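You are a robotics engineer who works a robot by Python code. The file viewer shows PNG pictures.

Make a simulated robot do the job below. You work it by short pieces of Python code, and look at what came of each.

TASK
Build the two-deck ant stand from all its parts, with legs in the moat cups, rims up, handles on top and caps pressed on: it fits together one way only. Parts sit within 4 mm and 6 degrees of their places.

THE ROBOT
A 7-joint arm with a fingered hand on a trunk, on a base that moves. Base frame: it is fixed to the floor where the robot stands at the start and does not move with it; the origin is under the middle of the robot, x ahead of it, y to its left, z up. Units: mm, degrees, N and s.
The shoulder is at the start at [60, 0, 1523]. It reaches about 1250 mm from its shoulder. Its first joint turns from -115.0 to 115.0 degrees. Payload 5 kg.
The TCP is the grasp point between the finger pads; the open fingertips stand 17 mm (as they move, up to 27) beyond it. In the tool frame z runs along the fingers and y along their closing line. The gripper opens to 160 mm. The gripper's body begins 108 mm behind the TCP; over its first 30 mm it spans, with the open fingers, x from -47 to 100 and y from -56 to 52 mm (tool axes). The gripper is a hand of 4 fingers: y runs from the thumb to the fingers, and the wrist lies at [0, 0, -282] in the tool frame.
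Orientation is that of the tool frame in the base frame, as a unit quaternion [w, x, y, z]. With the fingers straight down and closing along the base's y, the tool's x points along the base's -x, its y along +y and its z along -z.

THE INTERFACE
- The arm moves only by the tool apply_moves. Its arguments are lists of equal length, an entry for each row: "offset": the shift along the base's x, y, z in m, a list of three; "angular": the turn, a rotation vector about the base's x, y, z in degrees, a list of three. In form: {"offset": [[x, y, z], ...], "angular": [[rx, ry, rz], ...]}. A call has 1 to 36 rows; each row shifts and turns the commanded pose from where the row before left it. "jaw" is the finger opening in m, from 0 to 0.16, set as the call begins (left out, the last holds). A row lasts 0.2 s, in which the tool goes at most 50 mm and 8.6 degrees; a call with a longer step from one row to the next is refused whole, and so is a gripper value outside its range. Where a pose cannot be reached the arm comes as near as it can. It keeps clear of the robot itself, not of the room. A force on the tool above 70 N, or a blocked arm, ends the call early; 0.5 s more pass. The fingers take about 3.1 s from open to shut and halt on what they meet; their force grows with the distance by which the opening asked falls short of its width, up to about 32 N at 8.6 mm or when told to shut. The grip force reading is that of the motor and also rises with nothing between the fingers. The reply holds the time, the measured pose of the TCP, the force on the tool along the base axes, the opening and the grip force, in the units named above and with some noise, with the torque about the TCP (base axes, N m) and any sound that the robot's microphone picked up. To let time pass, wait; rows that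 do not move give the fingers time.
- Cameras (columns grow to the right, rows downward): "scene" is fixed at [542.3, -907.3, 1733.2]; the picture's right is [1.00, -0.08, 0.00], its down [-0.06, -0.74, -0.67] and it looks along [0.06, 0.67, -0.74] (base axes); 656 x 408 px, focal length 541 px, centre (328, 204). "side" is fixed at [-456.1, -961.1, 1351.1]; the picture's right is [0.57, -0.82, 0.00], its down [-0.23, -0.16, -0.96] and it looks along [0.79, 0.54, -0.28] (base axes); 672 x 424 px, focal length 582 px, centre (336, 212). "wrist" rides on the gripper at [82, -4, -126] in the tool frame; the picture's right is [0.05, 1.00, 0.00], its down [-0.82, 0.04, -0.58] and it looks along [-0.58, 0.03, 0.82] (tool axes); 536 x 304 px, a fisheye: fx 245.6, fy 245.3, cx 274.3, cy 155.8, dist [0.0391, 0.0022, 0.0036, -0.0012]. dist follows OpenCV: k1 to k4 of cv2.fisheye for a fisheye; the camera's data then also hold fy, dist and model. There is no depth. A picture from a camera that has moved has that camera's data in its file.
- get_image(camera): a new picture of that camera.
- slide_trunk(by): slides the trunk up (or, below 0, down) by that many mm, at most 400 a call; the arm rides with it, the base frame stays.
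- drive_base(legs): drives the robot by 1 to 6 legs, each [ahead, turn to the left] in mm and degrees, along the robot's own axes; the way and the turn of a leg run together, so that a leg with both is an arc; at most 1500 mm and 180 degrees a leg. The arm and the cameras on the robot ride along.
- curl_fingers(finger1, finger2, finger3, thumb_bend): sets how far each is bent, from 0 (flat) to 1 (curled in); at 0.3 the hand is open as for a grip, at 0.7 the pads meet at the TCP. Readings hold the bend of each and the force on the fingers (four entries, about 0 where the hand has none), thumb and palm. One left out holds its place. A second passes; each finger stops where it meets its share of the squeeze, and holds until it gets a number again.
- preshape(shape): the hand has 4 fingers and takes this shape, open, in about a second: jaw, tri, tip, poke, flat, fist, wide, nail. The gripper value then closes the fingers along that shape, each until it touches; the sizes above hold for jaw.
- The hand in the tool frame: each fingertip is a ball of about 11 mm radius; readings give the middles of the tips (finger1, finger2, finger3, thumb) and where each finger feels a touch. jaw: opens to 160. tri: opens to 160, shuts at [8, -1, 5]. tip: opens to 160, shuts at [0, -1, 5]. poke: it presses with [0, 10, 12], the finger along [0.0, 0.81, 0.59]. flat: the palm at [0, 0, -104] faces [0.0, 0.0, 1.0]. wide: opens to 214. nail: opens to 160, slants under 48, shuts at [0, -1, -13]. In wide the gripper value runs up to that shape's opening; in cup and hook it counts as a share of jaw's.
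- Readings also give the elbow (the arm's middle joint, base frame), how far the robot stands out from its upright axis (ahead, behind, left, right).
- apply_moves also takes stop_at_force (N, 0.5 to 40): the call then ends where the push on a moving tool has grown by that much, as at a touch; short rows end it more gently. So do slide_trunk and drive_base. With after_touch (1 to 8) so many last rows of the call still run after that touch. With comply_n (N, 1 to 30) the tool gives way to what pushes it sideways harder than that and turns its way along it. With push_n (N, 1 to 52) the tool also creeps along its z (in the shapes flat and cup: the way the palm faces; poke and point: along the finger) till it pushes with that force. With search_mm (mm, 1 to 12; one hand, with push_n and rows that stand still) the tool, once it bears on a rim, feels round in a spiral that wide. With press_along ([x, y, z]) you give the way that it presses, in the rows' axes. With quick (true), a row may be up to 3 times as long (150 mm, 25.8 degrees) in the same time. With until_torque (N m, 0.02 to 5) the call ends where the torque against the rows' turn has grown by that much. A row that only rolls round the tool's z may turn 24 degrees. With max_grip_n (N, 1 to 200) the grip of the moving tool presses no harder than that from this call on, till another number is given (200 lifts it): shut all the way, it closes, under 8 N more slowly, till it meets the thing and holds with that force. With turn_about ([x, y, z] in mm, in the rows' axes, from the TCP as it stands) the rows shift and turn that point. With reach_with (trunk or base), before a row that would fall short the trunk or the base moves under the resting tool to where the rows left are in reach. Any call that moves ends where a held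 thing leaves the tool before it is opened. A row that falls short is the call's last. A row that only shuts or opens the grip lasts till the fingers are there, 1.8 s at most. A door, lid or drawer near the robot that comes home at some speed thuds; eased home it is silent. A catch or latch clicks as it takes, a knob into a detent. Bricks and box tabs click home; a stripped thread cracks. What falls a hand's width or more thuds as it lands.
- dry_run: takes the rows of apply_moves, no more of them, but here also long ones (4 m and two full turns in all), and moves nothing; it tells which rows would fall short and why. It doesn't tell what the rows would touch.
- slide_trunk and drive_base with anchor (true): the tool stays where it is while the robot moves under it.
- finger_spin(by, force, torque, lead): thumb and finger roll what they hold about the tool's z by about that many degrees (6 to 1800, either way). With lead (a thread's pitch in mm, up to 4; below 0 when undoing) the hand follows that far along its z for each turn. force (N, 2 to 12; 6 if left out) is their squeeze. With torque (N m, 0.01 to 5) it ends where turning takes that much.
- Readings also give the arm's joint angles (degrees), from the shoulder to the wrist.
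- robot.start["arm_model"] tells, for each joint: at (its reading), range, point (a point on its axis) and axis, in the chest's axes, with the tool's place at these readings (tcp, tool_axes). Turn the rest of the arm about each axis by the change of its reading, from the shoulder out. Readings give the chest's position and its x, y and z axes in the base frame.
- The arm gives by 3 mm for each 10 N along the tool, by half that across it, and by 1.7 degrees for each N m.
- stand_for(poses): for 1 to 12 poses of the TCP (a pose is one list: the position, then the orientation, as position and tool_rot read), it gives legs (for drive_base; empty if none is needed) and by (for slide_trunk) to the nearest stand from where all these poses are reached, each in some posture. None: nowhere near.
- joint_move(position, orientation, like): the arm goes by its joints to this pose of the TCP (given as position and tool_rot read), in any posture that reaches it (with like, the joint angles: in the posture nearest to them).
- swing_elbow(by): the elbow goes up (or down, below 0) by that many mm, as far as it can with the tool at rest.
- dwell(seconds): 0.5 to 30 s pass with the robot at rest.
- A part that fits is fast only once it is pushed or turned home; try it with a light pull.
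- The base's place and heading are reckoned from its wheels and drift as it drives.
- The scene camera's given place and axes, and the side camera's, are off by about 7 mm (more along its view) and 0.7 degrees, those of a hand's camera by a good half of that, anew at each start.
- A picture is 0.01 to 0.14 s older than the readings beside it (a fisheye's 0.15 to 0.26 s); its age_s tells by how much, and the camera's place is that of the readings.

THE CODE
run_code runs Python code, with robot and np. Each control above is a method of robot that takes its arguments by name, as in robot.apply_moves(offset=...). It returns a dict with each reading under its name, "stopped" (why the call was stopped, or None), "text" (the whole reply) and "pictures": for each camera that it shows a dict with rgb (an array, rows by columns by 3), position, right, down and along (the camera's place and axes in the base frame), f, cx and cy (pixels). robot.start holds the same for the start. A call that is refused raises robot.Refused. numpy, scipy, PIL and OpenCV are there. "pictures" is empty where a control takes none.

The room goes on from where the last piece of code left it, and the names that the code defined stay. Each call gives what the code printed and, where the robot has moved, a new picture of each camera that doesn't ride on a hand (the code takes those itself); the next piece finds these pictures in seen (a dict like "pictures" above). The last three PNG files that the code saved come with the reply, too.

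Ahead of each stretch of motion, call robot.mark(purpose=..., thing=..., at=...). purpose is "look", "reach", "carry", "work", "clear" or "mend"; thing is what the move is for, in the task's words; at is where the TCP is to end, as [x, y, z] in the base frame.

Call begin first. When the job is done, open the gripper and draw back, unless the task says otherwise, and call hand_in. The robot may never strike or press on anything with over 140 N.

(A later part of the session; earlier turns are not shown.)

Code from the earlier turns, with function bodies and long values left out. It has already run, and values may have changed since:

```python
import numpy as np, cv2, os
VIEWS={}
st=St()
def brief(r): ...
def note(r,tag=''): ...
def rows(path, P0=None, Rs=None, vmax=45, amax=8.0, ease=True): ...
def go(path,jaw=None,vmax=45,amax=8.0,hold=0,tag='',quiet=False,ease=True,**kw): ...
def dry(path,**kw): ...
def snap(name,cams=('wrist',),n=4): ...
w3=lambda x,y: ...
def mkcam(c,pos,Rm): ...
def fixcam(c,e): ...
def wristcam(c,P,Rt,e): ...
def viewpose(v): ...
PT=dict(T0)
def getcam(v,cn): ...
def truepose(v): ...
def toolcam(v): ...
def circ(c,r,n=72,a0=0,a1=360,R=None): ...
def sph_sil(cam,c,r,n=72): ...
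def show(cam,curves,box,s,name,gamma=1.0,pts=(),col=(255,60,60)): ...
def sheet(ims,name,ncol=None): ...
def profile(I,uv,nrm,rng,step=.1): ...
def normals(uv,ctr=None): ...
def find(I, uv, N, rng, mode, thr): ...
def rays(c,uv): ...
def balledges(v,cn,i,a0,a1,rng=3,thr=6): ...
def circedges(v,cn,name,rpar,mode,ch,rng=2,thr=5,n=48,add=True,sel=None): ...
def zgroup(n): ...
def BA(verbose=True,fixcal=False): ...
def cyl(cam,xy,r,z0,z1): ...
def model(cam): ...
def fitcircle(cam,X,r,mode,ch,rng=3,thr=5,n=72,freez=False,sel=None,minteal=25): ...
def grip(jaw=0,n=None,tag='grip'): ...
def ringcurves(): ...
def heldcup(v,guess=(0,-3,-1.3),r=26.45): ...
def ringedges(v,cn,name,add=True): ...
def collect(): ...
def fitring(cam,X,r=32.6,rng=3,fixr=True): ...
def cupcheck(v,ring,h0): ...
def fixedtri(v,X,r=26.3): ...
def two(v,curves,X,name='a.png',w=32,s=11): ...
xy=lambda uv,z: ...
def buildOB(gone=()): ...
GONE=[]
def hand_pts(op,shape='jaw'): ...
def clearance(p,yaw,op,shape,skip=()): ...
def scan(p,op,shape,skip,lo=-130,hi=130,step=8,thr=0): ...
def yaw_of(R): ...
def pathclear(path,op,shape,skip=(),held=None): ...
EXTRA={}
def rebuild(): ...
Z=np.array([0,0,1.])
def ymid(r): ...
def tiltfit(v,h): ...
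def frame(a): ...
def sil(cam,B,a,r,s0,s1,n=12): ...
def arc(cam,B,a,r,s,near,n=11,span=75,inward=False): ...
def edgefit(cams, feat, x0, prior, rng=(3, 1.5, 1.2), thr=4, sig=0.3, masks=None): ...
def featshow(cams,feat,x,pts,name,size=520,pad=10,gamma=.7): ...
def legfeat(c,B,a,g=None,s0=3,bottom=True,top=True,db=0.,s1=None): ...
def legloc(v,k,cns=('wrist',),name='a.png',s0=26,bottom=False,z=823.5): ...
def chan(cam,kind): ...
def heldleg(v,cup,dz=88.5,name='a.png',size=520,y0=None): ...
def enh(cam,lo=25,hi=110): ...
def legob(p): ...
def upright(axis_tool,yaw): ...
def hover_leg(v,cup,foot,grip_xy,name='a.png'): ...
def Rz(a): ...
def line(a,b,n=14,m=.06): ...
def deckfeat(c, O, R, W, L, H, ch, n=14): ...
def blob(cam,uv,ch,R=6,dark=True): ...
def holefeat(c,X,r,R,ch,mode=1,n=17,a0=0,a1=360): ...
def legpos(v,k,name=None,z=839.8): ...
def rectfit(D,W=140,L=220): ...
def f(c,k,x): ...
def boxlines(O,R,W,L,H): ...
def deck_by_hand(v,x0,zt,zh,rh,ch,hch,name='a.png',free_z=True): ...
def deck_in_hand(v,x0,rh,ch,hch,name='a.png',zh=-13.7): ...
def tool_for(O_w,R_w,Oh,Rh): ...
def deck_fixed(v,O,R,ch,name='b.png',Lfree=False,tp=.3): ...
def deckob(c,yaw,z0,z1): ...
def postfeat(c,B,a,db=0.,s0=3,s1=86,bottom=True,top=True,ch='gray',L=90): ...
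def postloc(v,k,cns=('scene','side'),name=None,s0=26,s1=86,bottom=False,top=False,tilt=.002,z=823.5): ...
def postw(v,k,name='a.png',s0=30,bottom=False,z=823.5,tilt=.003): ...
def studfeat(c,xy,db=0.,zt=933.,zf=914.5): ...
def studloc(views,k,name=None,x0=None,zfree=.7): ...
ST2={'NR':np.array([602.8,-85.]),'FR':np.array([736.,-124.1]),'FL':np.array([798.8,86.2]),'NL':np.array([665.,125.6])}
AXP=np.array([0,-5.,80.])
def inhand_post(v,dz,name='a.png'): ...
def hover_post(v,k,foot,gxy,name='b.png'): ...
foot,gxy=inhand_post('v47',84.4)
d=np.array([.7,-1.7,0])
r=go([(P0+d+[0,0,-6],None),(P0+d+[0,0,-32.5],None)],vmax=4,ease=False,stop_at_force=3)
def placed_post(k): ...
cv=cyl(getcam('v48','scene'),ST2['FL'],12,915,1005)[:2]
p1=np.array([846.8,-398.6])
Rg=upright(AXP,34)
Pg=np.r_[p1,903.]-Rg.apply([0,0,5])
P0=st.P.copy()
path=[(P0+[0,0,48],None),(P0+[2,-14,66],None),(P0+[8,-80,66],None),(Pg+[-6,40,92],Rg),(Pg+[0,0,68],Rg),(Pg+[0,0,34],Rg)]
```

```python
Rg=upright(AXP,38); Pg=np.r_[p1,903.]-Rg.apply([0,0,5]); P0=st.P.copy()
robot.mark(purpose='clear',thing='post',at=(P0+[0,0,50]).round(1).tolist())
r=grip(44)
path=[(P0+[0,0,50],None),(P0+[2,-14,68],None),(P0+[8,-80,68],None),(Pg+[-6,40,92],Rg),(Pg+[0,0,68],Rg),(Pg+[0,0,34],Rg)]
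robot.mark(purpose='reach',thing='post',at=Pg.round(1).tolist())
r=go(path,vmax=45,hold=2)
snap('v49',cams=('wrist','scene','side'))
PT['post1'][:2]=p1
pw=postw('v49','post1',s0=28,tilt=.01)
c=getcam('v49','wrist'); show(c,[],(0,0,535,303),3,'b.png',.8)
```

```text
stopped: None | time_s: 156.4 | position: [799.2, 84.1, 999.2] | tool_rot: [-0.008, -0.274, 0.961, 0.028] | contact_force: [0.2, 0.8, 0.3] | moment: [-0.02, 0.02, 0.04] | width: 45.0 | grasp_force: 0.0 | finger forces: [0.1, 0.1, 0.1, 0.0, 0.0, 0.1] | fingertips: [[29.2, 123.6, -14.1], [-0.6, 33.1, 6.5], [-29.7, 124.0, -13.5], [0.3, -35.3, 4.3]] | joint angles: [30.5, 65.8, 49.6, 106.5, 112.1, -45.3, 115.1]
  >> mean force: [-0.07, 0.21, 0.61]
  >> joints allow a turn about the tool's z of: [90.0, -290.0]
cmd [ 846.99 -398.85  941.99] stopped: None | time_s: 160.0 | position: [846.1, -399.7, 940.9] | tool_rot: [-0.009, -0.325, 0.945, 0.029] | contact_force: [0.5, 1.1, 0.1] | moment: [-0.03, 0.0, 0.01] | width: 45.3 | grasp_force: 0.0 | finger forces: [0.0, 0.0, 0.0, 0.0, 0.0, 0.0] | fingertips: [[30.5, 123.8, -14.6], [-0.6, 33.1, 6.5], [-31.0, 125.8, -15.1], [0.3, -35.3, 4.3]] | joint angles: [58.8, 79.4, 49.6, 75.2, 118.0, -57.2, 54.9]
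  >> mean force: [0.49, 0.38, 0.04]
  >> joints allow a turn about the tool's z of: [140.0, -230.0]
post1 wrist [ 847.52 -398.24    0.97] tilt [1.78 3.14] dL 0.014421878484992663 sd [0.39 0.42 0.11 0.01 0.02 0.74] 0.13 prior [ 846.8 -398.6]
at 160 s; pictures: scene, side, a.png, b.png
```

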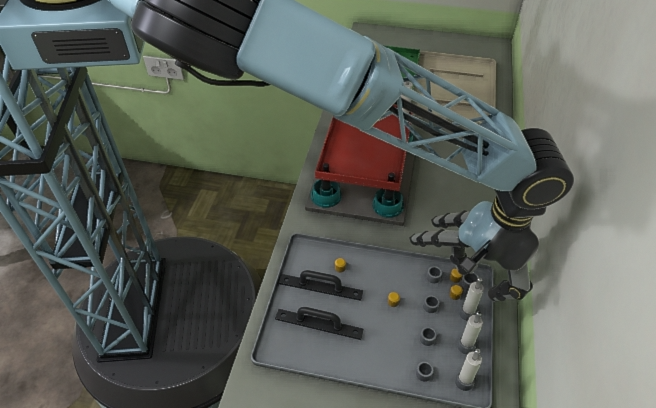

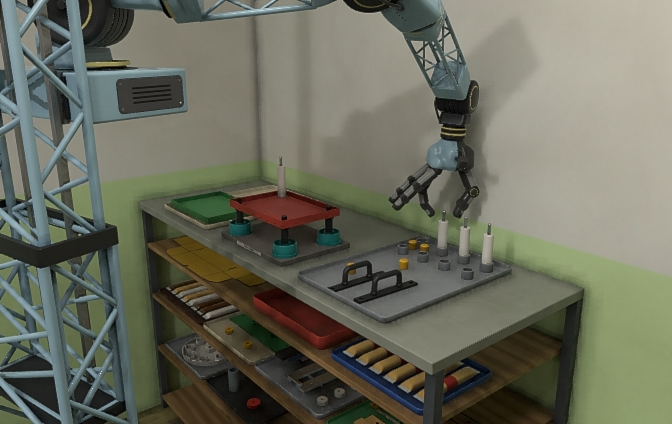

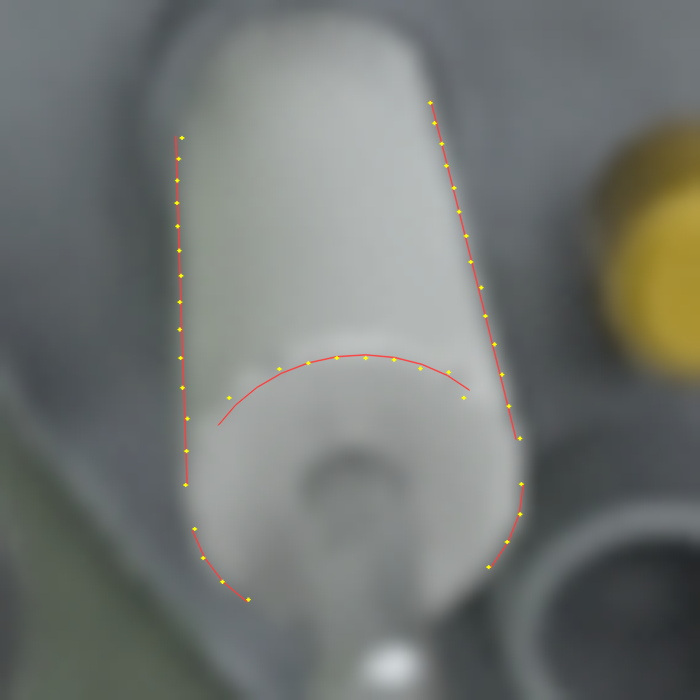

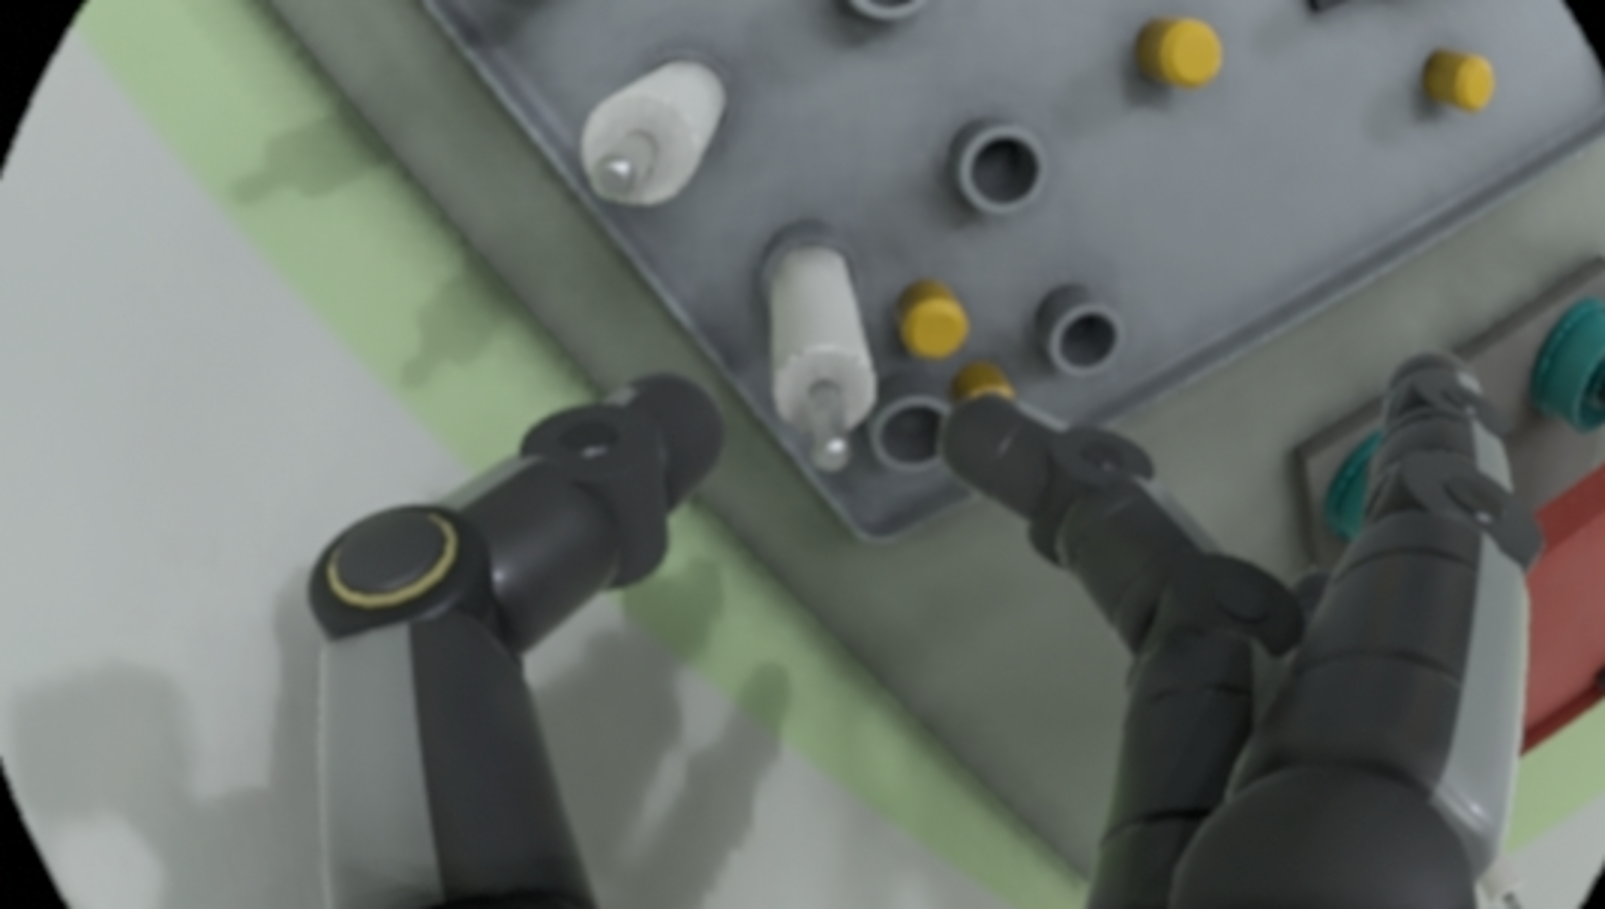

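```python
postw('v49','post1',name=None,s0=28,tilt=.001)
p1=np.array([847.6,-397.9]); Pg=np.r_[p1,903.]-Rg.apply([0,0,5])
r=go([(Pg,Rg)],jaw=38,vmax=20,hold=1)
r=grip(0,14)
```

```text
post1 wrist [ 847.38 -398.41    1.12] tilt [0.  1.1] dL 0.017490218023482423 sd [0.35 0.37 0.1  0.   0.01 0.75] 0.1 prior [ 846.8 -398.6]
cmd [ 847.79 -398.15  907.99] stopped: None | time_s: 161.1 | position: [847.1, -398.9, 906.3] | tool_rot: [-0.01, -0.325, 0.945, 0.029] | contact_force: [-0.5, -0.1, 0.2] | moment: [0.01, 0.01, 0.01] | width: 38.0 | grasp_force: 0.1 | finger forces: [0.0, 0.1, 0.0, 0.0, 0.0, 0.0] | fingertips: [[30.3, 120.2, -11.3], [-0.9, 28.0, 5.5], [-30.5, 122.2, -11.8], [0.0, -32.1, 3.5]] | joint angles: [58.2, 82.9, 49.4, 73.1, 115.6, -56.3, 55.1]
  >> joints allow a turn about the tool's z of: [140.0, -230.0]
stopped: None | time_s: 162.4 | position: [847.2, -399.0, 906.3] | tool_rot: [-0.009, -0.325, 0.945, 0.029] | contact_force: [0.5, -0.4, 0.2] | moment: [0.01, 0.0, -0.02] | width: 22.1 | grasp_force: 14.1 | finger forces: [0.0, 7.9, 0.0, 0.0, 7.9, 0.0] | fingertips: [[30.4, 119.1, -9.5], [0.0, 20.0, 5.6], [-30.7, 119.9, -11.4], [0.3, -22.1, 4.6]] | joint angles: [58.2, 82.9, 49.4, 73.1, 115.6, -56.3, 55.1]
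  >> mean force: [0.05, 0.02, 0.19]
  >> touch: [-, [0.1, 11.7, 4.9], -, [-0.2, -10.7, 4.7]]
  >> joints allow a turn about the tool's z of: [140.0, -230.0]
at 162 s; pictures: scene, side
```

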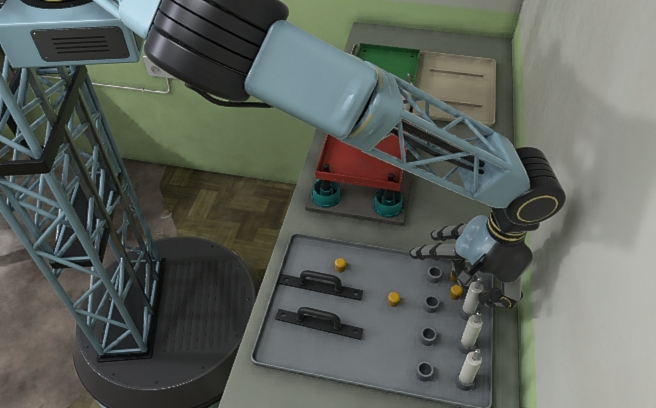

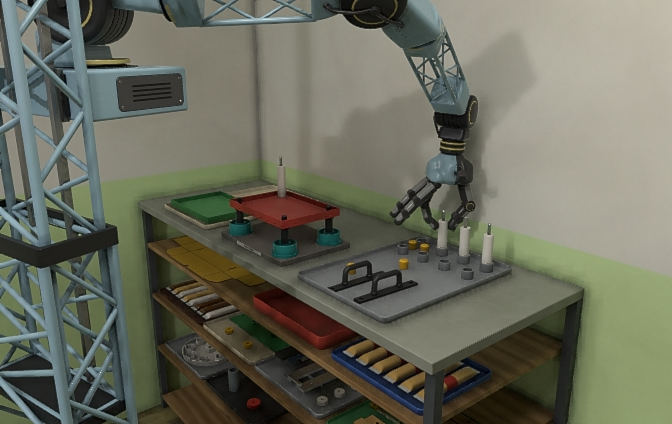

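```python
GONE.append('post1'); rebuild()
dz=82.8; foot=np.array([0,-4.3,dz]); AXP=np.array([0,-4.5,80.]); Rp=upright(AXP,40)
Ph=np.r_[ST2['NL'],945.]-Rp.apply(foot); P0=st.P.copy()
path=[(P0+[0,0,36],None),(P0+[-8,24,76],None),(np.array([785,-215,1046]),Rp),(Ph+[9,-26,17],Rp),(Ph,Rp)]
print(pathclear(path,24,'tip',skip=('hP1','LEGNL'),held=(12,dz)))
robot.mark(purpose='carry',thing='post',at=(Ph-[0,0,30]).round(1).tolist())
r=go(path[:1],vmax=14,ease=False,quiet=True); print(r['stopped'],r['position'],r['contact_force'],r['width'],r['finger forces'])
if not r['stopped'] and r['width']>18:
    r=go(path[1:],vmax=45,hold=2)
    snap('v50',cams=('wrist','scene','side'))
    foot,gxy=inhand_post('v50',dz)
    B0,Bf,sw=hover_post('v50','NL',foot,gxy)
```

```text
(16.8, 'held-deckr', array([ 665.,  125., 1028.]))
None [846.8, -399.1, 941.6] [0.5, 0.6, -0.3] 21.2 [0.0, 11.2, 0.0, 0.1, 11.1, 0.1]
cmd [ 665.23  125.33 1027.91] stopped: None | time_s: 167.1 | position: [664.5, 125.0, 1027.4] | tool_rot: [-0.01, -0.34, 0.94, 0.027] | contact_force: [0.7, -0.2, -0.5] | moment: [0.02, -0.01, 0.01] | width: 21.5 | grasp_force: 13.7 | finger forces: [0.1, 11.1, 0.0, 0.1, 11.2, 0.1] | fingertips: [[30.1, 92.8, 3.7], [0.0, 20.0, 5.6], [-29.1, 94.9, 3.5], [0.3, -22.0, 2.0]] | joint angles: [30.1, 58.7, 51.1, 125.6, 103.2, -40.3, 127.4]
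  >> mean force: [-0.14, 0.5, -0.96]
  >> touch: [-, [-0.4, 12.1, 6.0], -, [-0.3, -10.8, 4.0]]
  >> joints allow a turn about the tool's z of: [90.0, -300.0]
in tool: foot [-1.28 -3.57] grip [-1.92  0.59] db 0.32 sd [0.24 0.1  0.57 0.14 0.11] 0.09
by hand: foot [664.79 126.48 944.63] tilt [0.48 0.09]
fixed: foot [666.16 127.68 943.5 ] sd [0.47 1.03 0.86] tilt [-0.49 -2.54] db [-0.1   0.03] 0.09  stud-foot [-1.16 -2.08]
stud by hand [664.97 124.95   0.84] [0.63 0.67 0.72] stud-foot [ 0.18 -1.53]
at 167 s; pictures: scene, side, a.png, b.png, c.png
```

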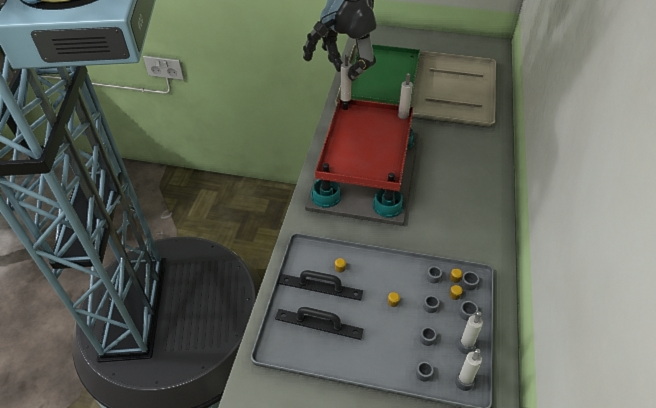

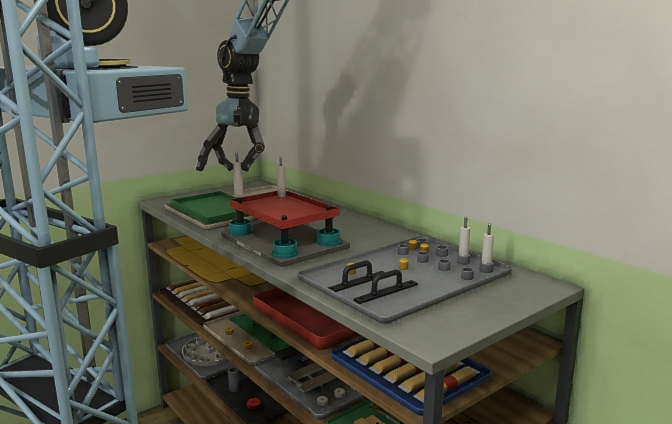

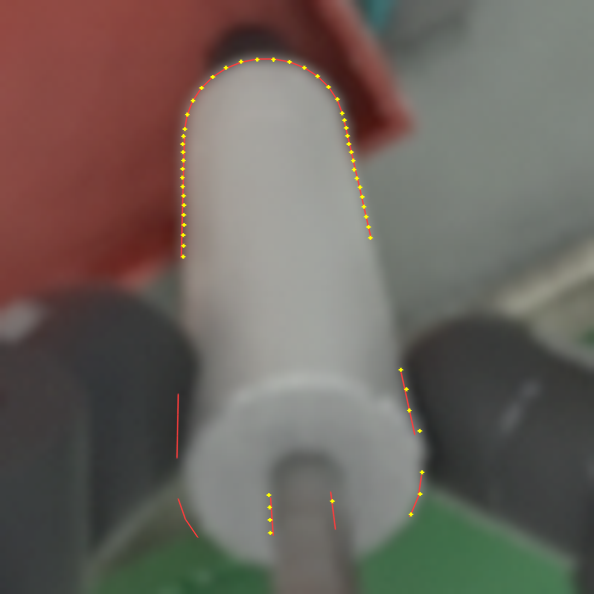

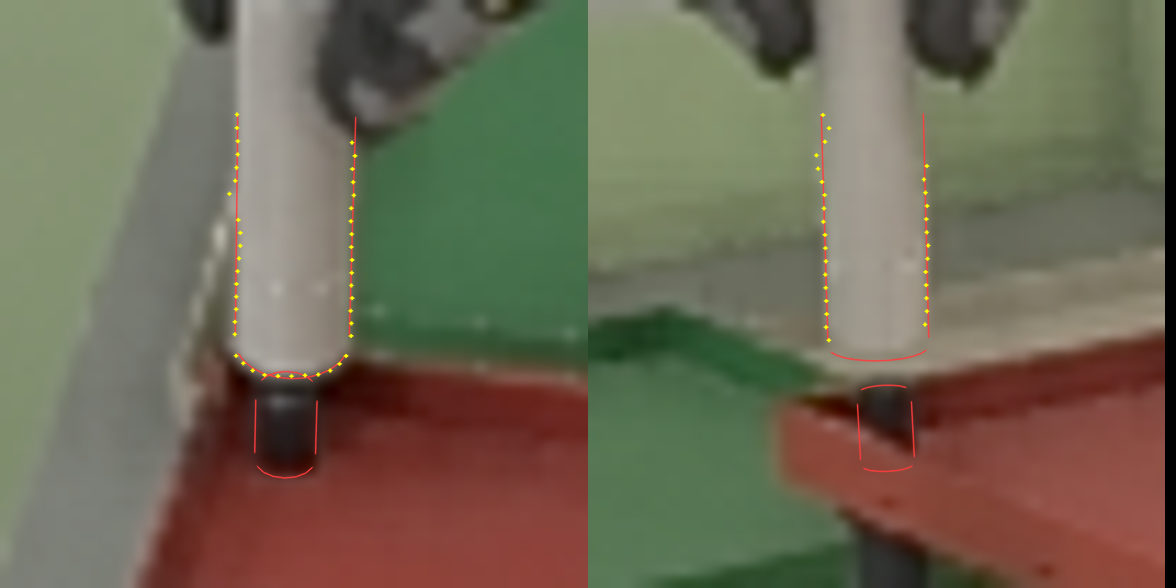

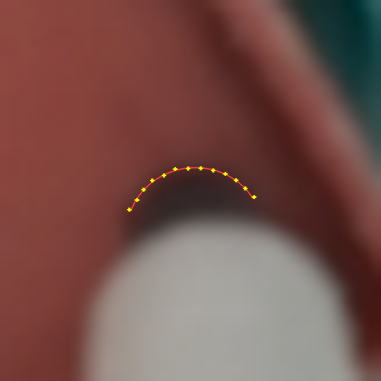

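```python
P0=st.P.copy(); d=np.array([-.5,-1.7,0])
r=go([(P0+d+[0,0,-6],None),(P0+d+[0,0,-32.5],None)],vmax=4,ease=False,stop_at_force=3)
print('foot z',r['position'][2]-dz)
```

```text
cmd [666.7 124.  998. ] stopped: stopped in row 9: the force on the tool changed by as much as was asked; the commanded pose now lies on the row's line, as far along as the tool got | time_s: 169.6 | position: [666.7, 124.0, 998.0] | tool_rot: [-0.01, -0.34, 0.94, 0.027] | contact_force: [0.3, -0.8, -0.1] | moment: [-0.01, 0.01, -0.01] | width: 21.5 | grasp_force: 14.2 | finger forces: [0.0, 11.9, 0.1, 0.0, 11.9, 0.0] | fingertips: [[30.1, 92.8, 3.7], [0.0, 20.0, 5.6], [-29.1, 94.9, 3.5], [0.3, -22.0, 2.0]] | joint angles: [28.4, 60.9, 48.1, 124.7, 99.6, -38.6, 129.6]
  >> touch: [-, [0.2, 11.7, 5.0], -, [0.3, -10.7, 3.8]]
  >> joints allow a turn about the tool's z of: [90.0, -300.0]
  >> stopped in row 9: the force on the tool changed by as much as was asked; the commanded pose now lies on the row's line, as far along as the tool got
foot z 915.2
at 170 s; pictures: scene, side
```

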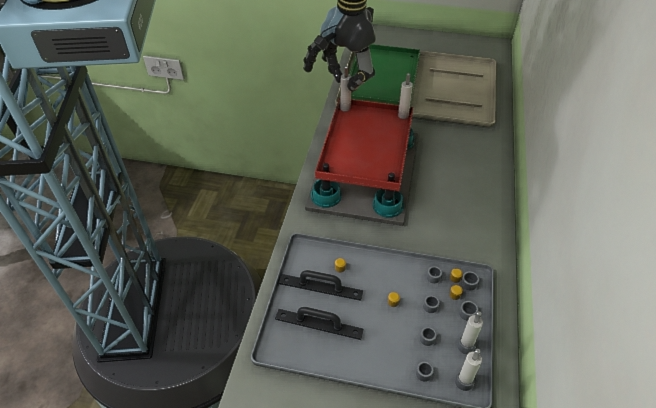

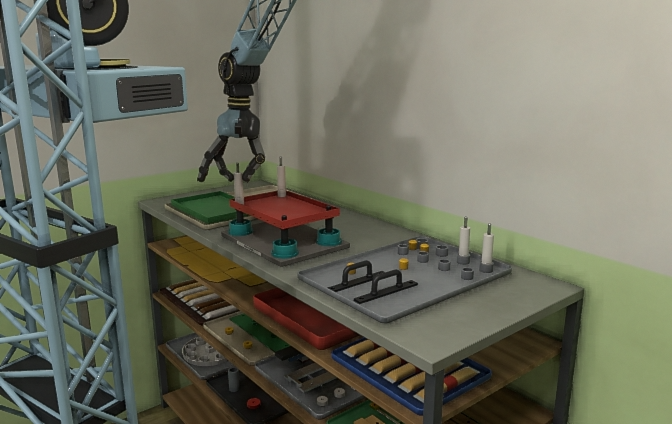

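```python
placed_post('NL')
p2=postw('v49','post2',name=None,s0=40,tilt=.001); p2=(p2+np.array([827.4,-464.]))/2; print(p2)
Rg=upright(AXP,40); Pg=np.r_[p2,903.]-Rg.apply([0,0,5]); P0=st.P.copy()
path=[(P0+[0,0,50],None),(P0+[3,-14,70],None),(P0+[22,-90,68],None),(Pg+[-14,42,92],Rg),(Pg+[0,0,68],Rg),(Pg+[0,0,34],Rg)]
pc=pathclear(path,44,'tip'); print(pc)
assert pc[0]>4
robot.mark(purpose='clear',thing='post',at=(P0+[0,0,50]).round(1).tolist())
r=grip(44)
robot.mark(purpose='reach',thing='post',at=Pg.round(1).tolist())
r=go(path,vmax=45,hold=2)
snap('v51',cams=('wrist','scene','side'))
PT['post2'][:2]=p2
pw=postw('v51','post2',s0=28,tilt=.001)
c=getcam('v51','wrist'); show(c,[],(0,0,535,303),3,'b.png',.8)
```

```text
post2 wrist [ 827.82 -464.05    0.93] tilt [0.   0.02] dL -0.00036102155033907406 sd [0.27 0.07 0.09 0.   0.   0.75] 0.07 prior [ 827.4  -463.99]
[ 827.61 -464.02]
(8.7, 'POSTNL', array([ 667.,  124., 1010.]))
stopped: None | time_s: 171.3 | position: [665.2, 123.2, 997.6] | tool_rot: [-0.01, -0.34, 0.94, 0.027] | contact_force: [-0.6, 0.9, 0.3] | moment: [0.01, -0.01, -0.03] | width: 45.2 | grasp_force: 0.0 | finger forces: [0.0, 0.0, 0.0, 0.0, 0.0, 0.0] | fingertips: [[29.8, 123.4, -13.9], [-0.1, 32.1, 5.7], [-30.2, 120.0, -11.1], [0.4, -34.3, 3.8]] | joint angles: [28.5, 60.9, 48.1, 124.8, 99.6, -38.5, 129.6]
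  >> mean force: [-0.05, 0.03, 0.34]
  >> joints allow a turn about the tool's z of: [90.0, -300.0]
cmd [ 827.79 -464.24  941.99] stopped: None | time_s: 175.5 | position: [824.5, -465.5, 941.9] | tool_rot: [-0.008, -0.341, 0.94, 0.028] | contact_force: [0.6, 0.9, -0.1] | moment: [-0.01, 0.0, 0.0] | width: 45.6 | grasp_force: 0.0 | finger forces: [0.1, 0.1, 0.1, 0.1, 0.0, 0.0] | fingertips: [[30.3, 125.3, -14.9], [0.0, 33.4, 5.9], [-29.9, 125.4, -15.0], [0.4, -34.3, 3.8]] | joint angles: [62.3, 80.8, 50.1, 71.1, 118.3, -59.0, 46.4]
  >> mean force: [0.55, -0.13, -0.44]
  >> joints allow a turn about the tool's z of: [140.0, -220.0]
post2 wrist [ 828.71 -463.91    1.37] tilt [-0.01  0.01] dL 0.036814978188506646 sd [0.38 0.4  0.14 0.   0.   0.75] 0.16 prior [ 827.61 -464.02]
at 176 s; pictures: scene, side, a.png, b.png
```

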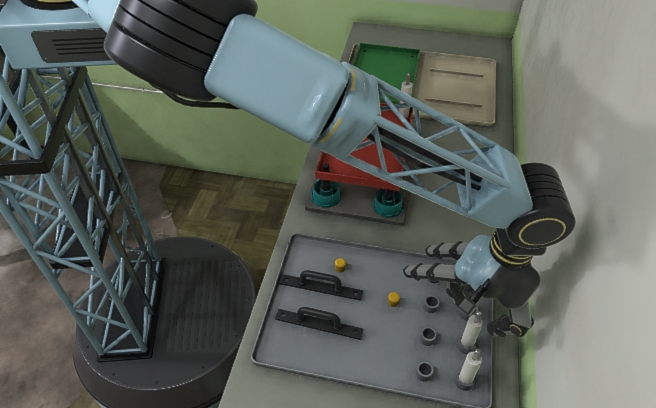

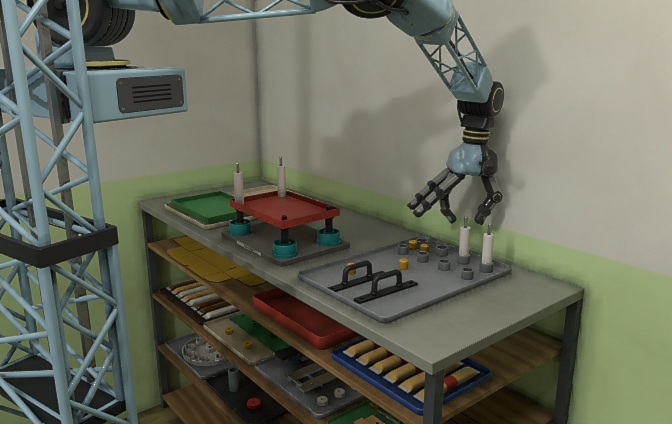

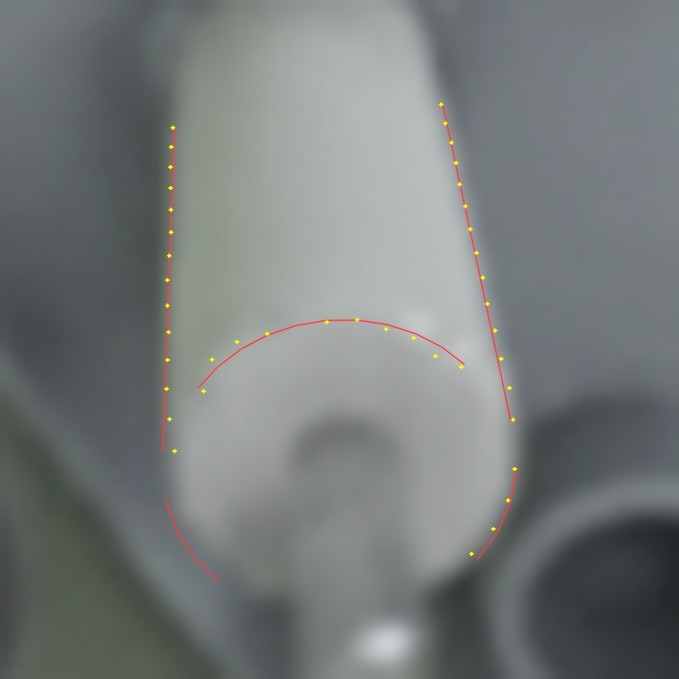

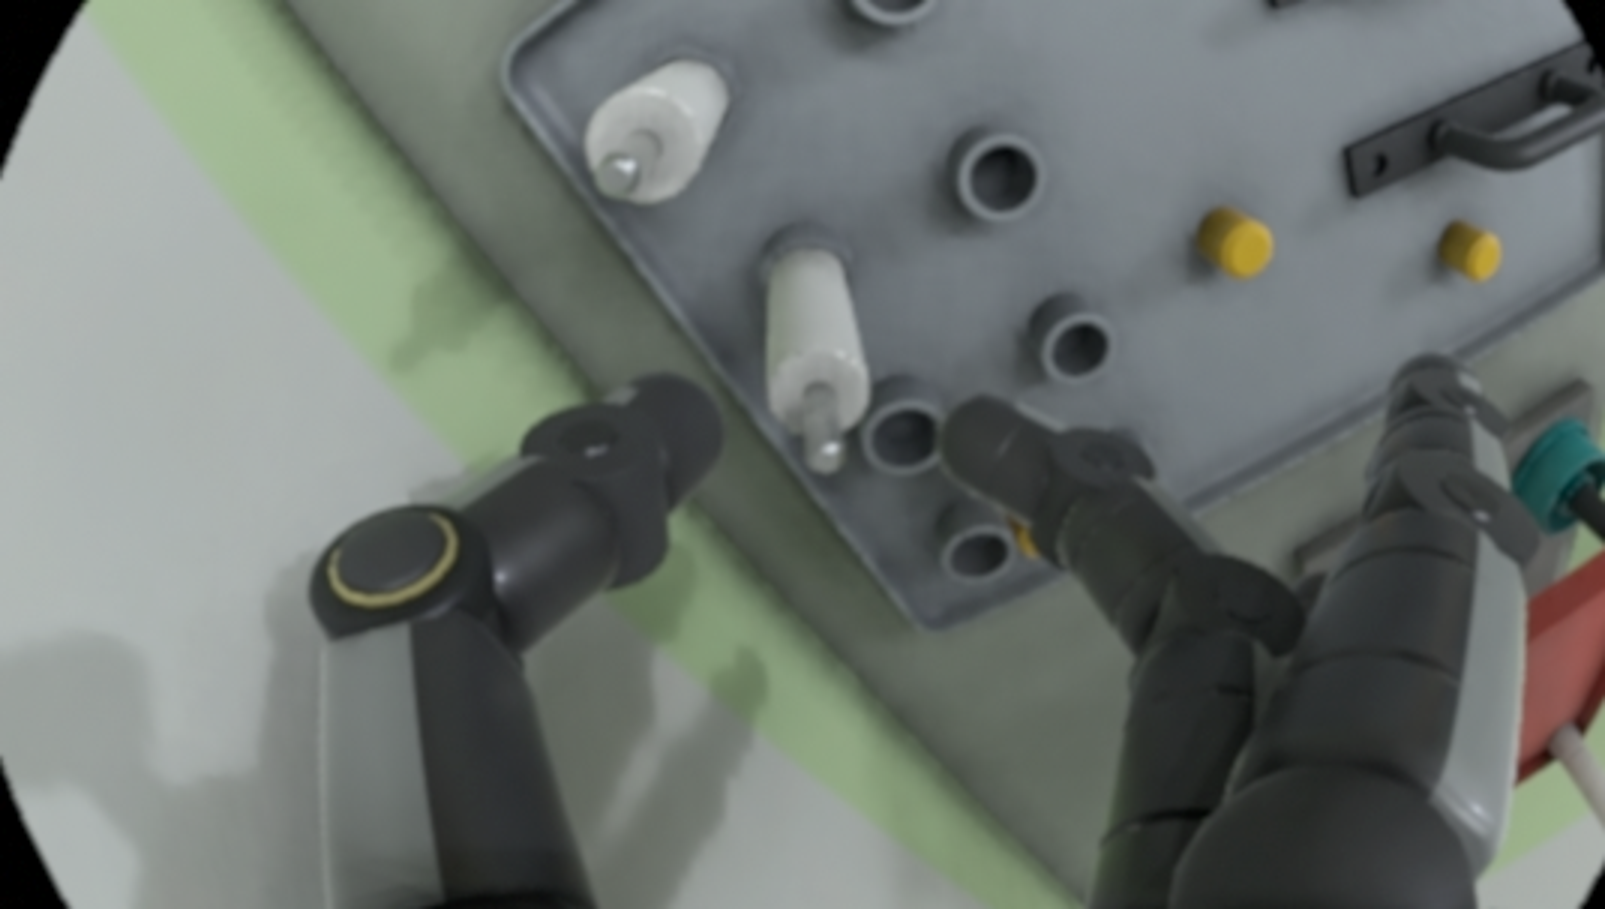

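```python
def go(path,jaw=None,vmax=45,amax=8.0,hold=0,tag='',quiet=False,ease=True,**kw):
    off,ang,pp,rr=rows(path,vmax=vmax,amax=amax,ease=ease); Pst=st.P.copy()
    off+=[[0,0,0]]*hold; ang+=[[0,0,0]]*hold
    if jaw is not None: kw['jaw']=jaw/1000
    r=robot.apply_moves(offset=off,angular=ang,**kw); m=np.array(r['position'],float)
    if r['stopped'] and "row's line" in r['stopped']:
        Q=np.vstack([Pst,Pst+np.cumsum(np.array(off)*1000,0)]); best=None
        for a,b in zip(Q[:-1],Q[1:]):
            L=(b-a)@(b-a)
            if L<1e-9: continue
            q=a+(b-a)*np.clip((m-a)@(b-a)/L,0,1)
            if best is None or np.linalg.norm(q-m)<np.linalg.norm(best-m): best=q
        st.P=m if best is None else best; st.R=rr
    elif r['stopped'] or any(k in kw for k in('push_n','comply_n')): st.P=m; st.R=rr
    else: st.P,st.R=pp,rr
    note(r,tag)
    if not quiet: print('cmd',st.P,end=' '); brief(r)
    return r
st.P=st.P+[-2.9,-.9,0]
p2=np.array([828.2,-463.9]); Pg=np.r_[p2,903.]-Rg.apply([0,0,5])
r=go([(Pg,Rg)],jaw=38,vmax=20,hold=1)
r=grip(0,14)
```

```text
cmd [ 828.38 -464.12  907.99] stopped: None | time_s: 176.6 | position: [828.5, -464.8, 907.5] | tool_rot: [-0.009, -0.34, 0.94, 0.028] | contact_force: [-1.0, 0.6, 1.1] | moment: [0.0, -0.01, 0.0] | width: 36.1 | grasp_force: 0.1 | finger forces: [0.0, 0.1, 0.0, 0.1, 0.1, 0.1] | fingertips: [[29.8, 119.3, -10.3], [-0.4, 26.8, 6.0], [-30.1, 122.0, -12.2], [-0.6, -30.2, 3.8]] | joint angles: [61.0, 83.6, 49.1, 68.6, 117.5, -57.8, 46.0]
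  >> joints allow a turn about the tool's z of: [140.0, -220.0]
stopped: None | time_s: 178.3 | position: [828.6, -464.6, 907.3] | tool_rot: [-0.009, -0.34, 0.94, 0.028] | contact_force: [1.1, -0.3, 0.1] | moment: [-0.02, 0.0, 0.02] | width: 20.5 | grasp_force: 13.6 | finger forces: [0.0, 11.7, 0.0, 0.0, 11.7, 0.1] | fingertips: [[29.4, 107.4, -0.7], [0.0, 19.5, 6.2], [-30.5, 108.0, -2.2], [0.3, -20.8, 4.1]] | joint angles: [61.1, 83.6, 49.1, 68.6, 117.5, -57.7, 46.1]
  >> mean force: [-0.16, -0.17, 0.06]
  >> touch: [-, [0.3, 12.2, 4.3], -, [-0.4, -11.2, 3.7]]
  >> joints allow a turn about the tool's z of: [140.0, -220.0]
at 178 s; pictures: scene, side
```

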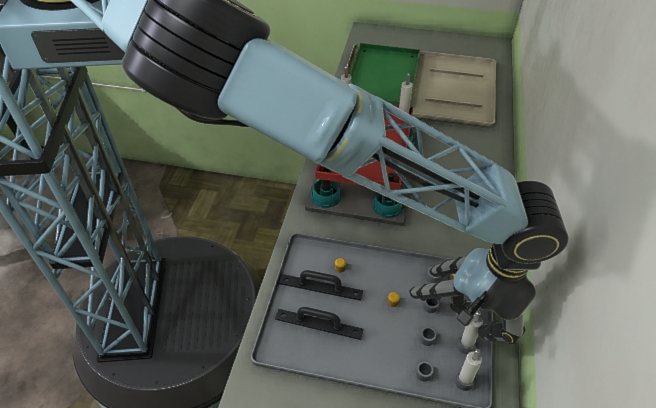

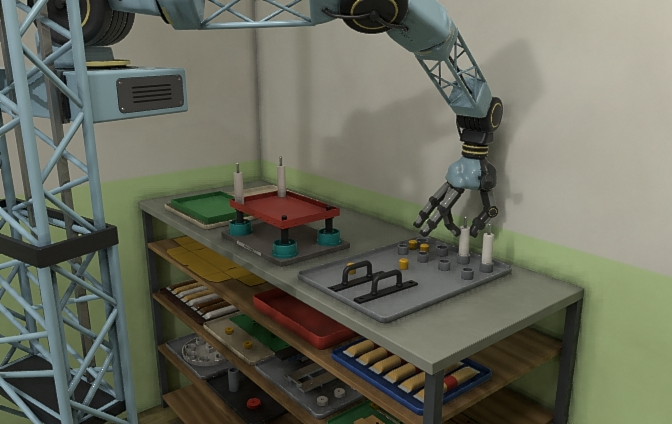

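```python
GONE.append('post2'); rebuild()
dz=83.8; foot=np.array([0,-3.6,dz]); Rp=upright(AXP,40)
Ph=np.r_[ST2['FR'],945.]-Rp.apply(foot); P0=st.P.copy()
path=[(P0+[0,0,36],None),(P0+[-7,24,76],None),(np.array([765,-230,1046]),Rp),(Ph+[7,-26,17],Rp),(Ph,Rp)]
pc=pathclear(path,24,'tip',skip=('hP2','LEGFR'),held=(12,dz)); print(pc); assert pc[0]>6
robot.mark(purpose='carry',thing='post',at=(Ph-[0,0,30]).round(1).tolist())
r=go(path[:1],vmax=14,ease=False,quiet=True); print(r['stopped'],r['position'],r['contact_force'],r['width'],r['finger forces'])
if not r['stopped'] and r['width']>18:
    r=go(path[1:],vmax=45,hold=2)
    snap('v52',cams=('wrist','scene','side'))
    foot,gxy=inhand_post('v52',dz)
    B0,Bf,sw=hover_post('v52','FR',foot,gxy)
```

```text
(16.8, 'held-deckr', array([ 737., -125., 1029.]))
None [829.4, -463.9, 944.0] [0.0, -0.3, -0.3] 20.5 [0.0, 11.7, 0.1, 0.1, 11.6, 0.0]
cmd [ 736.71 -124.95 1028.87] stopped: None | time_s: 182.0 | position: [736.9, -126.5, 1027.6] | tool_rot: [-0.009, -0.34, 0.94, 0.028] | contact_force: [-0.4, -0.5, -0.9] | moment: [0.04, -0.01, 0.01] | width: 20.5 | grasp_force: 14.5 | finger forces: [0.0, 11.7, 0.0, 0.0, 11.7, 0.0] | fingertips: [[29.9, 94.5, 4.1], [0.0, 19.5, 6.2], [-30.4, 94.8, 4.0], [0.3, -20.8, 4.1]] | joint angles: [53.4, 61.2, 50.8, 114.7, 111.5, -45.0, 90.8]
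  >> mean force: [-0.1, 0.32, -0.85]
  >> touch: [-, [-0.3, 12.2, 5.2], -, [-0.2, -12.1, 4.1]]
  >> joints allow a turn about the tool's z of: [120.0, -270.0]
in tool: foot [ 0.25 -4.57] grip [1.1  0.95] db 0.15 sd [0.24 0.12 0.5  0.18 0.09] 0.11
by hand: foot [ 736.61 -126.11  943.98] tilt [-0.98  0.08]
fixed: foot [ 737.21 -126.4   944.86] sd [0.34 0.44 0.43] tilt [-0.74  0.07] db [ 0.35 -0.2 ] 0.06  stud-foot [-1.21  2.3 ]
stud by hand [ 737.63 -124.1     2.17] [0.97 0.9  1.09] stud-foot [1.02 2.01]
at 182 s; pictures: scene, side, a.png, b.png, c.png
```

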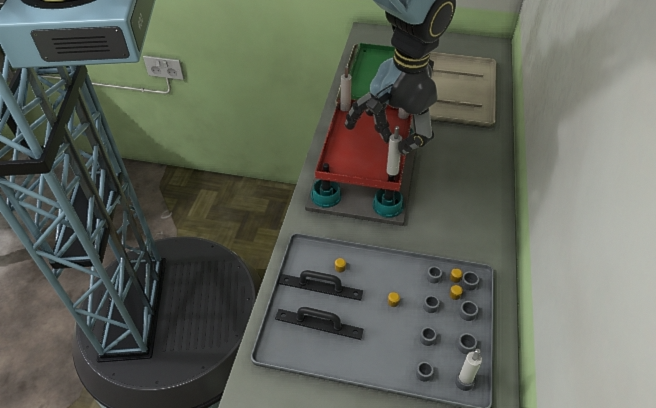

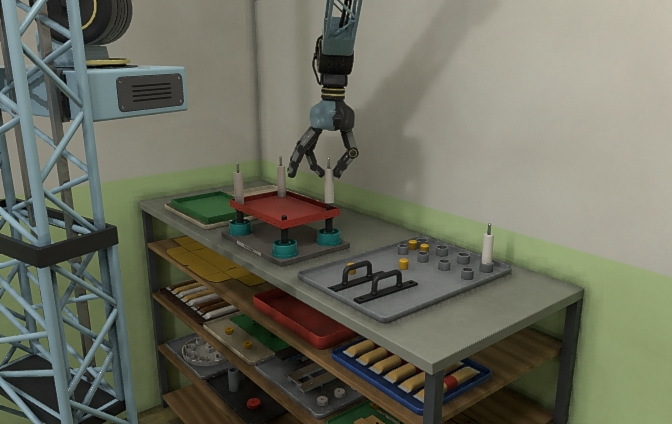

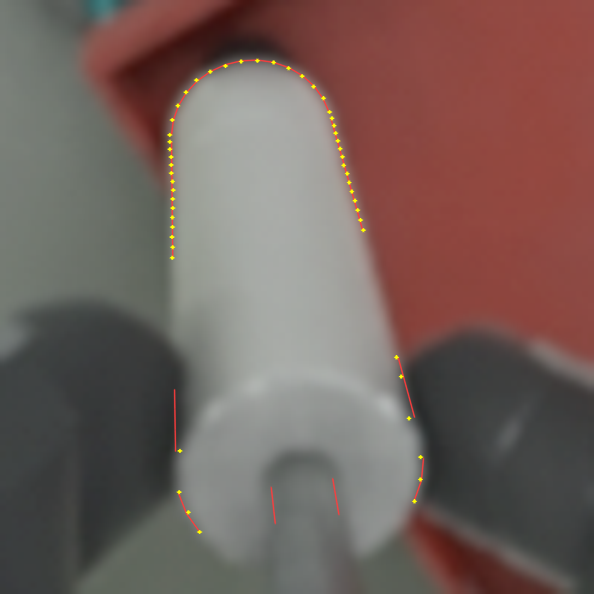

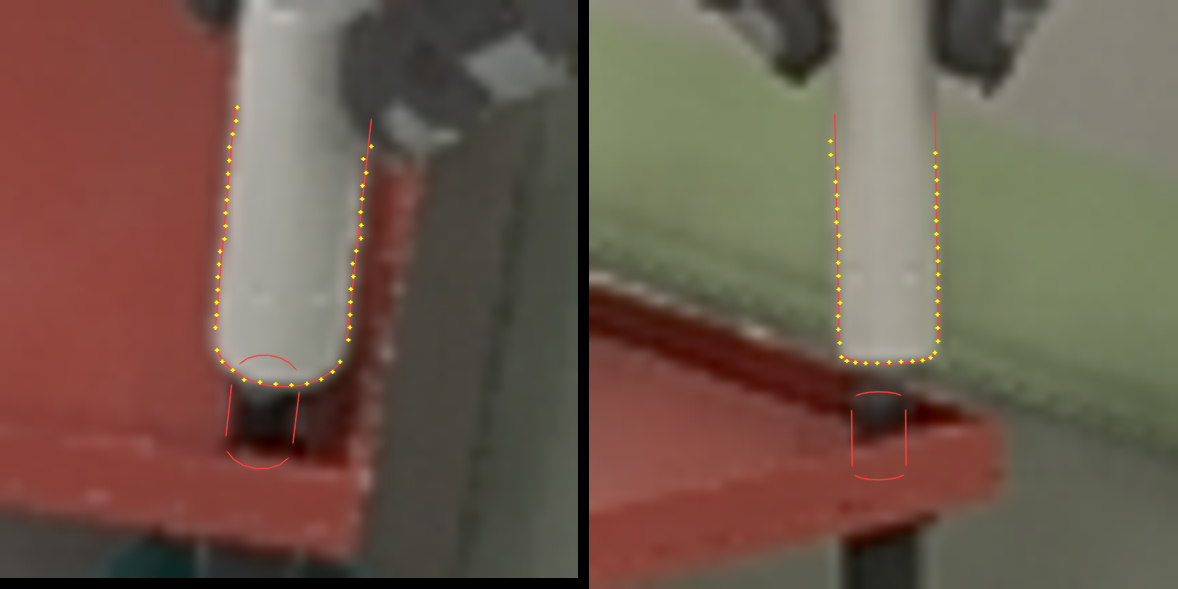

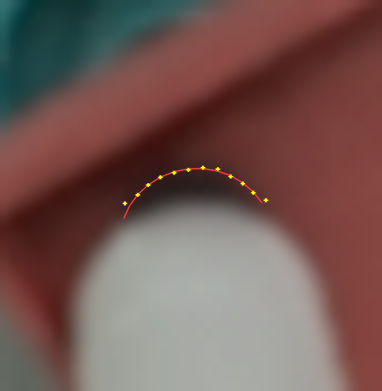

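```python
P0=st.P.copy(); d=np.array([-.4,1.2,0])
r=go([(P0+d+[0,0,-6],None),(P0+d+[0,0,-32.5],None)],vmax=4,ease=False,stop_at_force=3)
print('foot z',r['position'][2]-dz)
```

```text
cmd [ 736.31 -123.75  998.4 ] stopped: stopped in row 9: the force on the tool changed by as much as was asked; the commanded pose now lies on the row's line, as far along as the tool got | time_s: 184.6 | position: [735.8, -124.7, 998.4] | tool_rot: [-0.009, -0.34, 0.94, 0.028] | contact_force: [0.1, -0.4, 0.5] | moment: [-0.01, 0.04, 0.03] | width: 20.8 | grasp_force: 13.8 | finger forces: [0.1, 12.3, 0.0, 0.0, 12.5, 0.1] | fingertips: [[29.9, 94.5, 4.1], [0.0, 19.5, 6.2], [-30.4, 94.8, 4.0], [0.3, -20.8, 4.1]] | joint angles: [51.8, 63.4, 48.3, 113.9, 109.0, -43.1, 92.4]
  >> touch: [-, [-0.5, 12.3, 5.8], -, [0.1, -12.7, 4.3]]
  >> joints allow a turn about the tool's z of: [120.0, -270.0]
  >> stopped in row 9: the force on the tool changed by as much as was asked; the commanded pose now lies on the row's line, as far along as the tool got
foot z 914.6
at 185 s; pictures: scene, side
```

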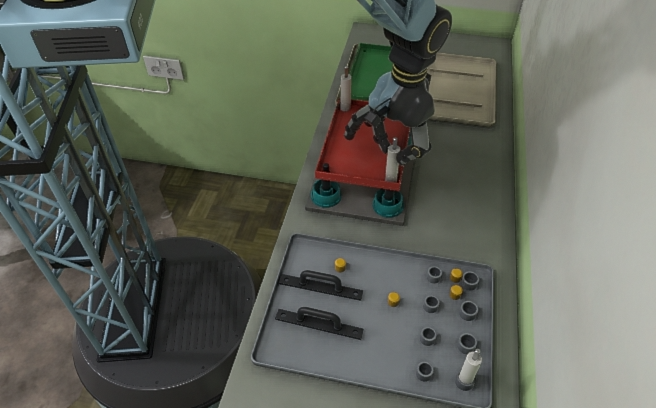

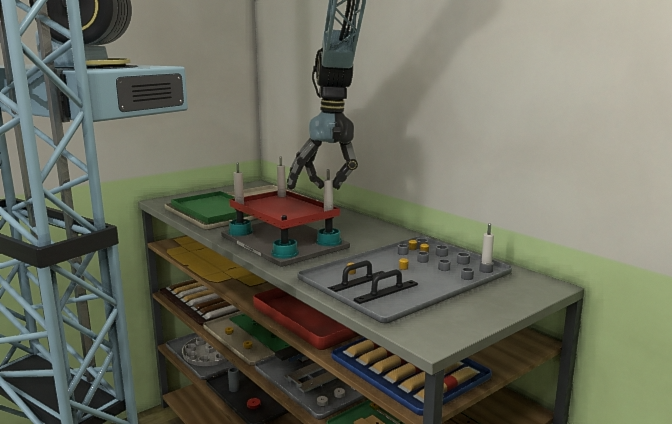

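```python
placed_post('FR')
p3=postw('v51','post3',name=None,s0=40,tilt=.001); p3=(p3+np.array([807.4,-529.7]))/2; print(p3)
Rg=upright(AXP,40); Pg=np.r_[p3,903.]-Rg.apply([0,0,5]); P0=st.P.copy()
path=[(P0+[0,0,50],None),(P0+[2,-14,70],None),(P0+[16,-90,68],None),(Pg+[-8,42,92],Rg),(Pg+[0,0,68],Rg),(Pg+[0,0,34],Rg)]
pc=pathclear(path,44,'tip'); print(pc); dry(path)
assert pc[0]>4
robot.mark(purpose='clear',thing='post',at=(P0+[0,0,50]).round(1).tolist())
r=grip(44)
robot.mark(purpose='reach',thing='post',at=Pg.round(1).tolist())
r=go(path,vmax=45,hold=2)
snap('v53',cams=('wrist','scene','side'))
PT['post3'][:2]=p3
pw=postw('v53','post3',s0=28,tilt=.001)
c=getcam('v53','wrist'); show(c,[],(0,0,535,303),3,'b.png',.8)
```

```text
post3 wrist [ 808.17 -530.33    0.99] tilt [0.   0.02] dL 0.009657592264948807 sd [0.29 0.07 0.09 0.   0.   0.75] 0.1 prior [ 807.6  -529.92]
[ 807.79 -530.02]
(10.0, 'POSTFR', array([ 736., -124., 1010.]))
14 rows: every row is in reach
fingertips at the last pose, as now bent (base frame): [[724.0, -477.0, 943.0], [795.0, -515.0, 937.0], [770.0, -439.0, 943.0], [821.0, -547.0, 936.0]]
stopped: None | time_s: 186.4 | position: [735.7, -124.7, 998.1] | tool_rot: [-0.009, -0.34, 0.94, 0.028] | contact_force: [-1.2, -0.6, -0.2] | moment: [0.0, 0.01, 0.02] | width: 44.9 | grasp_force: 0.2 | finger forces: [0.1, 0.0, 0.1, 0.1, 0.0, 0.0] | fingertips: [[29.7, 123.9, -13.9], [0.4, 33.2, 6.2], [-30.1, 125.5, -15.3], [1.3, -34.8, 3.3]] | joint angles: [51.8, 63.4, 48.3, 113.9, 108.9, -43.1, 92.4]
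  >> mean force: [0.1, 0.07, 0.82]
  >> joints allow a turn about the tool's z of: [120.0, -270.0]
cmd [ 807.97 -530.23  941.99] stopped: None | time_s: 189.8 | position: [807.9, -531.2, 940.1] | tool_rot: [-0.008, -0.339, 0.94, 0.029] | contact_force: [0.3, 0.4, -0.8] | moment: [0.0, 0.01, 0.03] | width: 44.9 | grasp_force: 0.1 | finger forces: [0.1, 0.0, 0.0, 0.0, 0.1, 0.0] | fingertips: [[29.8, 125.1, -14.8], [0.4, 33.2, 6.2], [-29.5, 124.7, -15.0], [1.3, -34.8, 3.3]] | joint angles: [64.3, 82.8, 50.2, 64.3, 119.6, -61.4, 38.7]
  >> mean force: [0.12, -0.04, -0.74]
  >> joints allow a turn about the tool's z of: [150.0, -210.0]
post3 wrist [ 809.18 -529.89    1.27] tilt [-0.01  0.02] dL 0.03742570983074254 sd [0.34 0.36 0.12 0.   0.   0.75] 0.17 prior [ 807.79 -530.02]
at 190 s; pictures: scene, side, a.png, b.png
```

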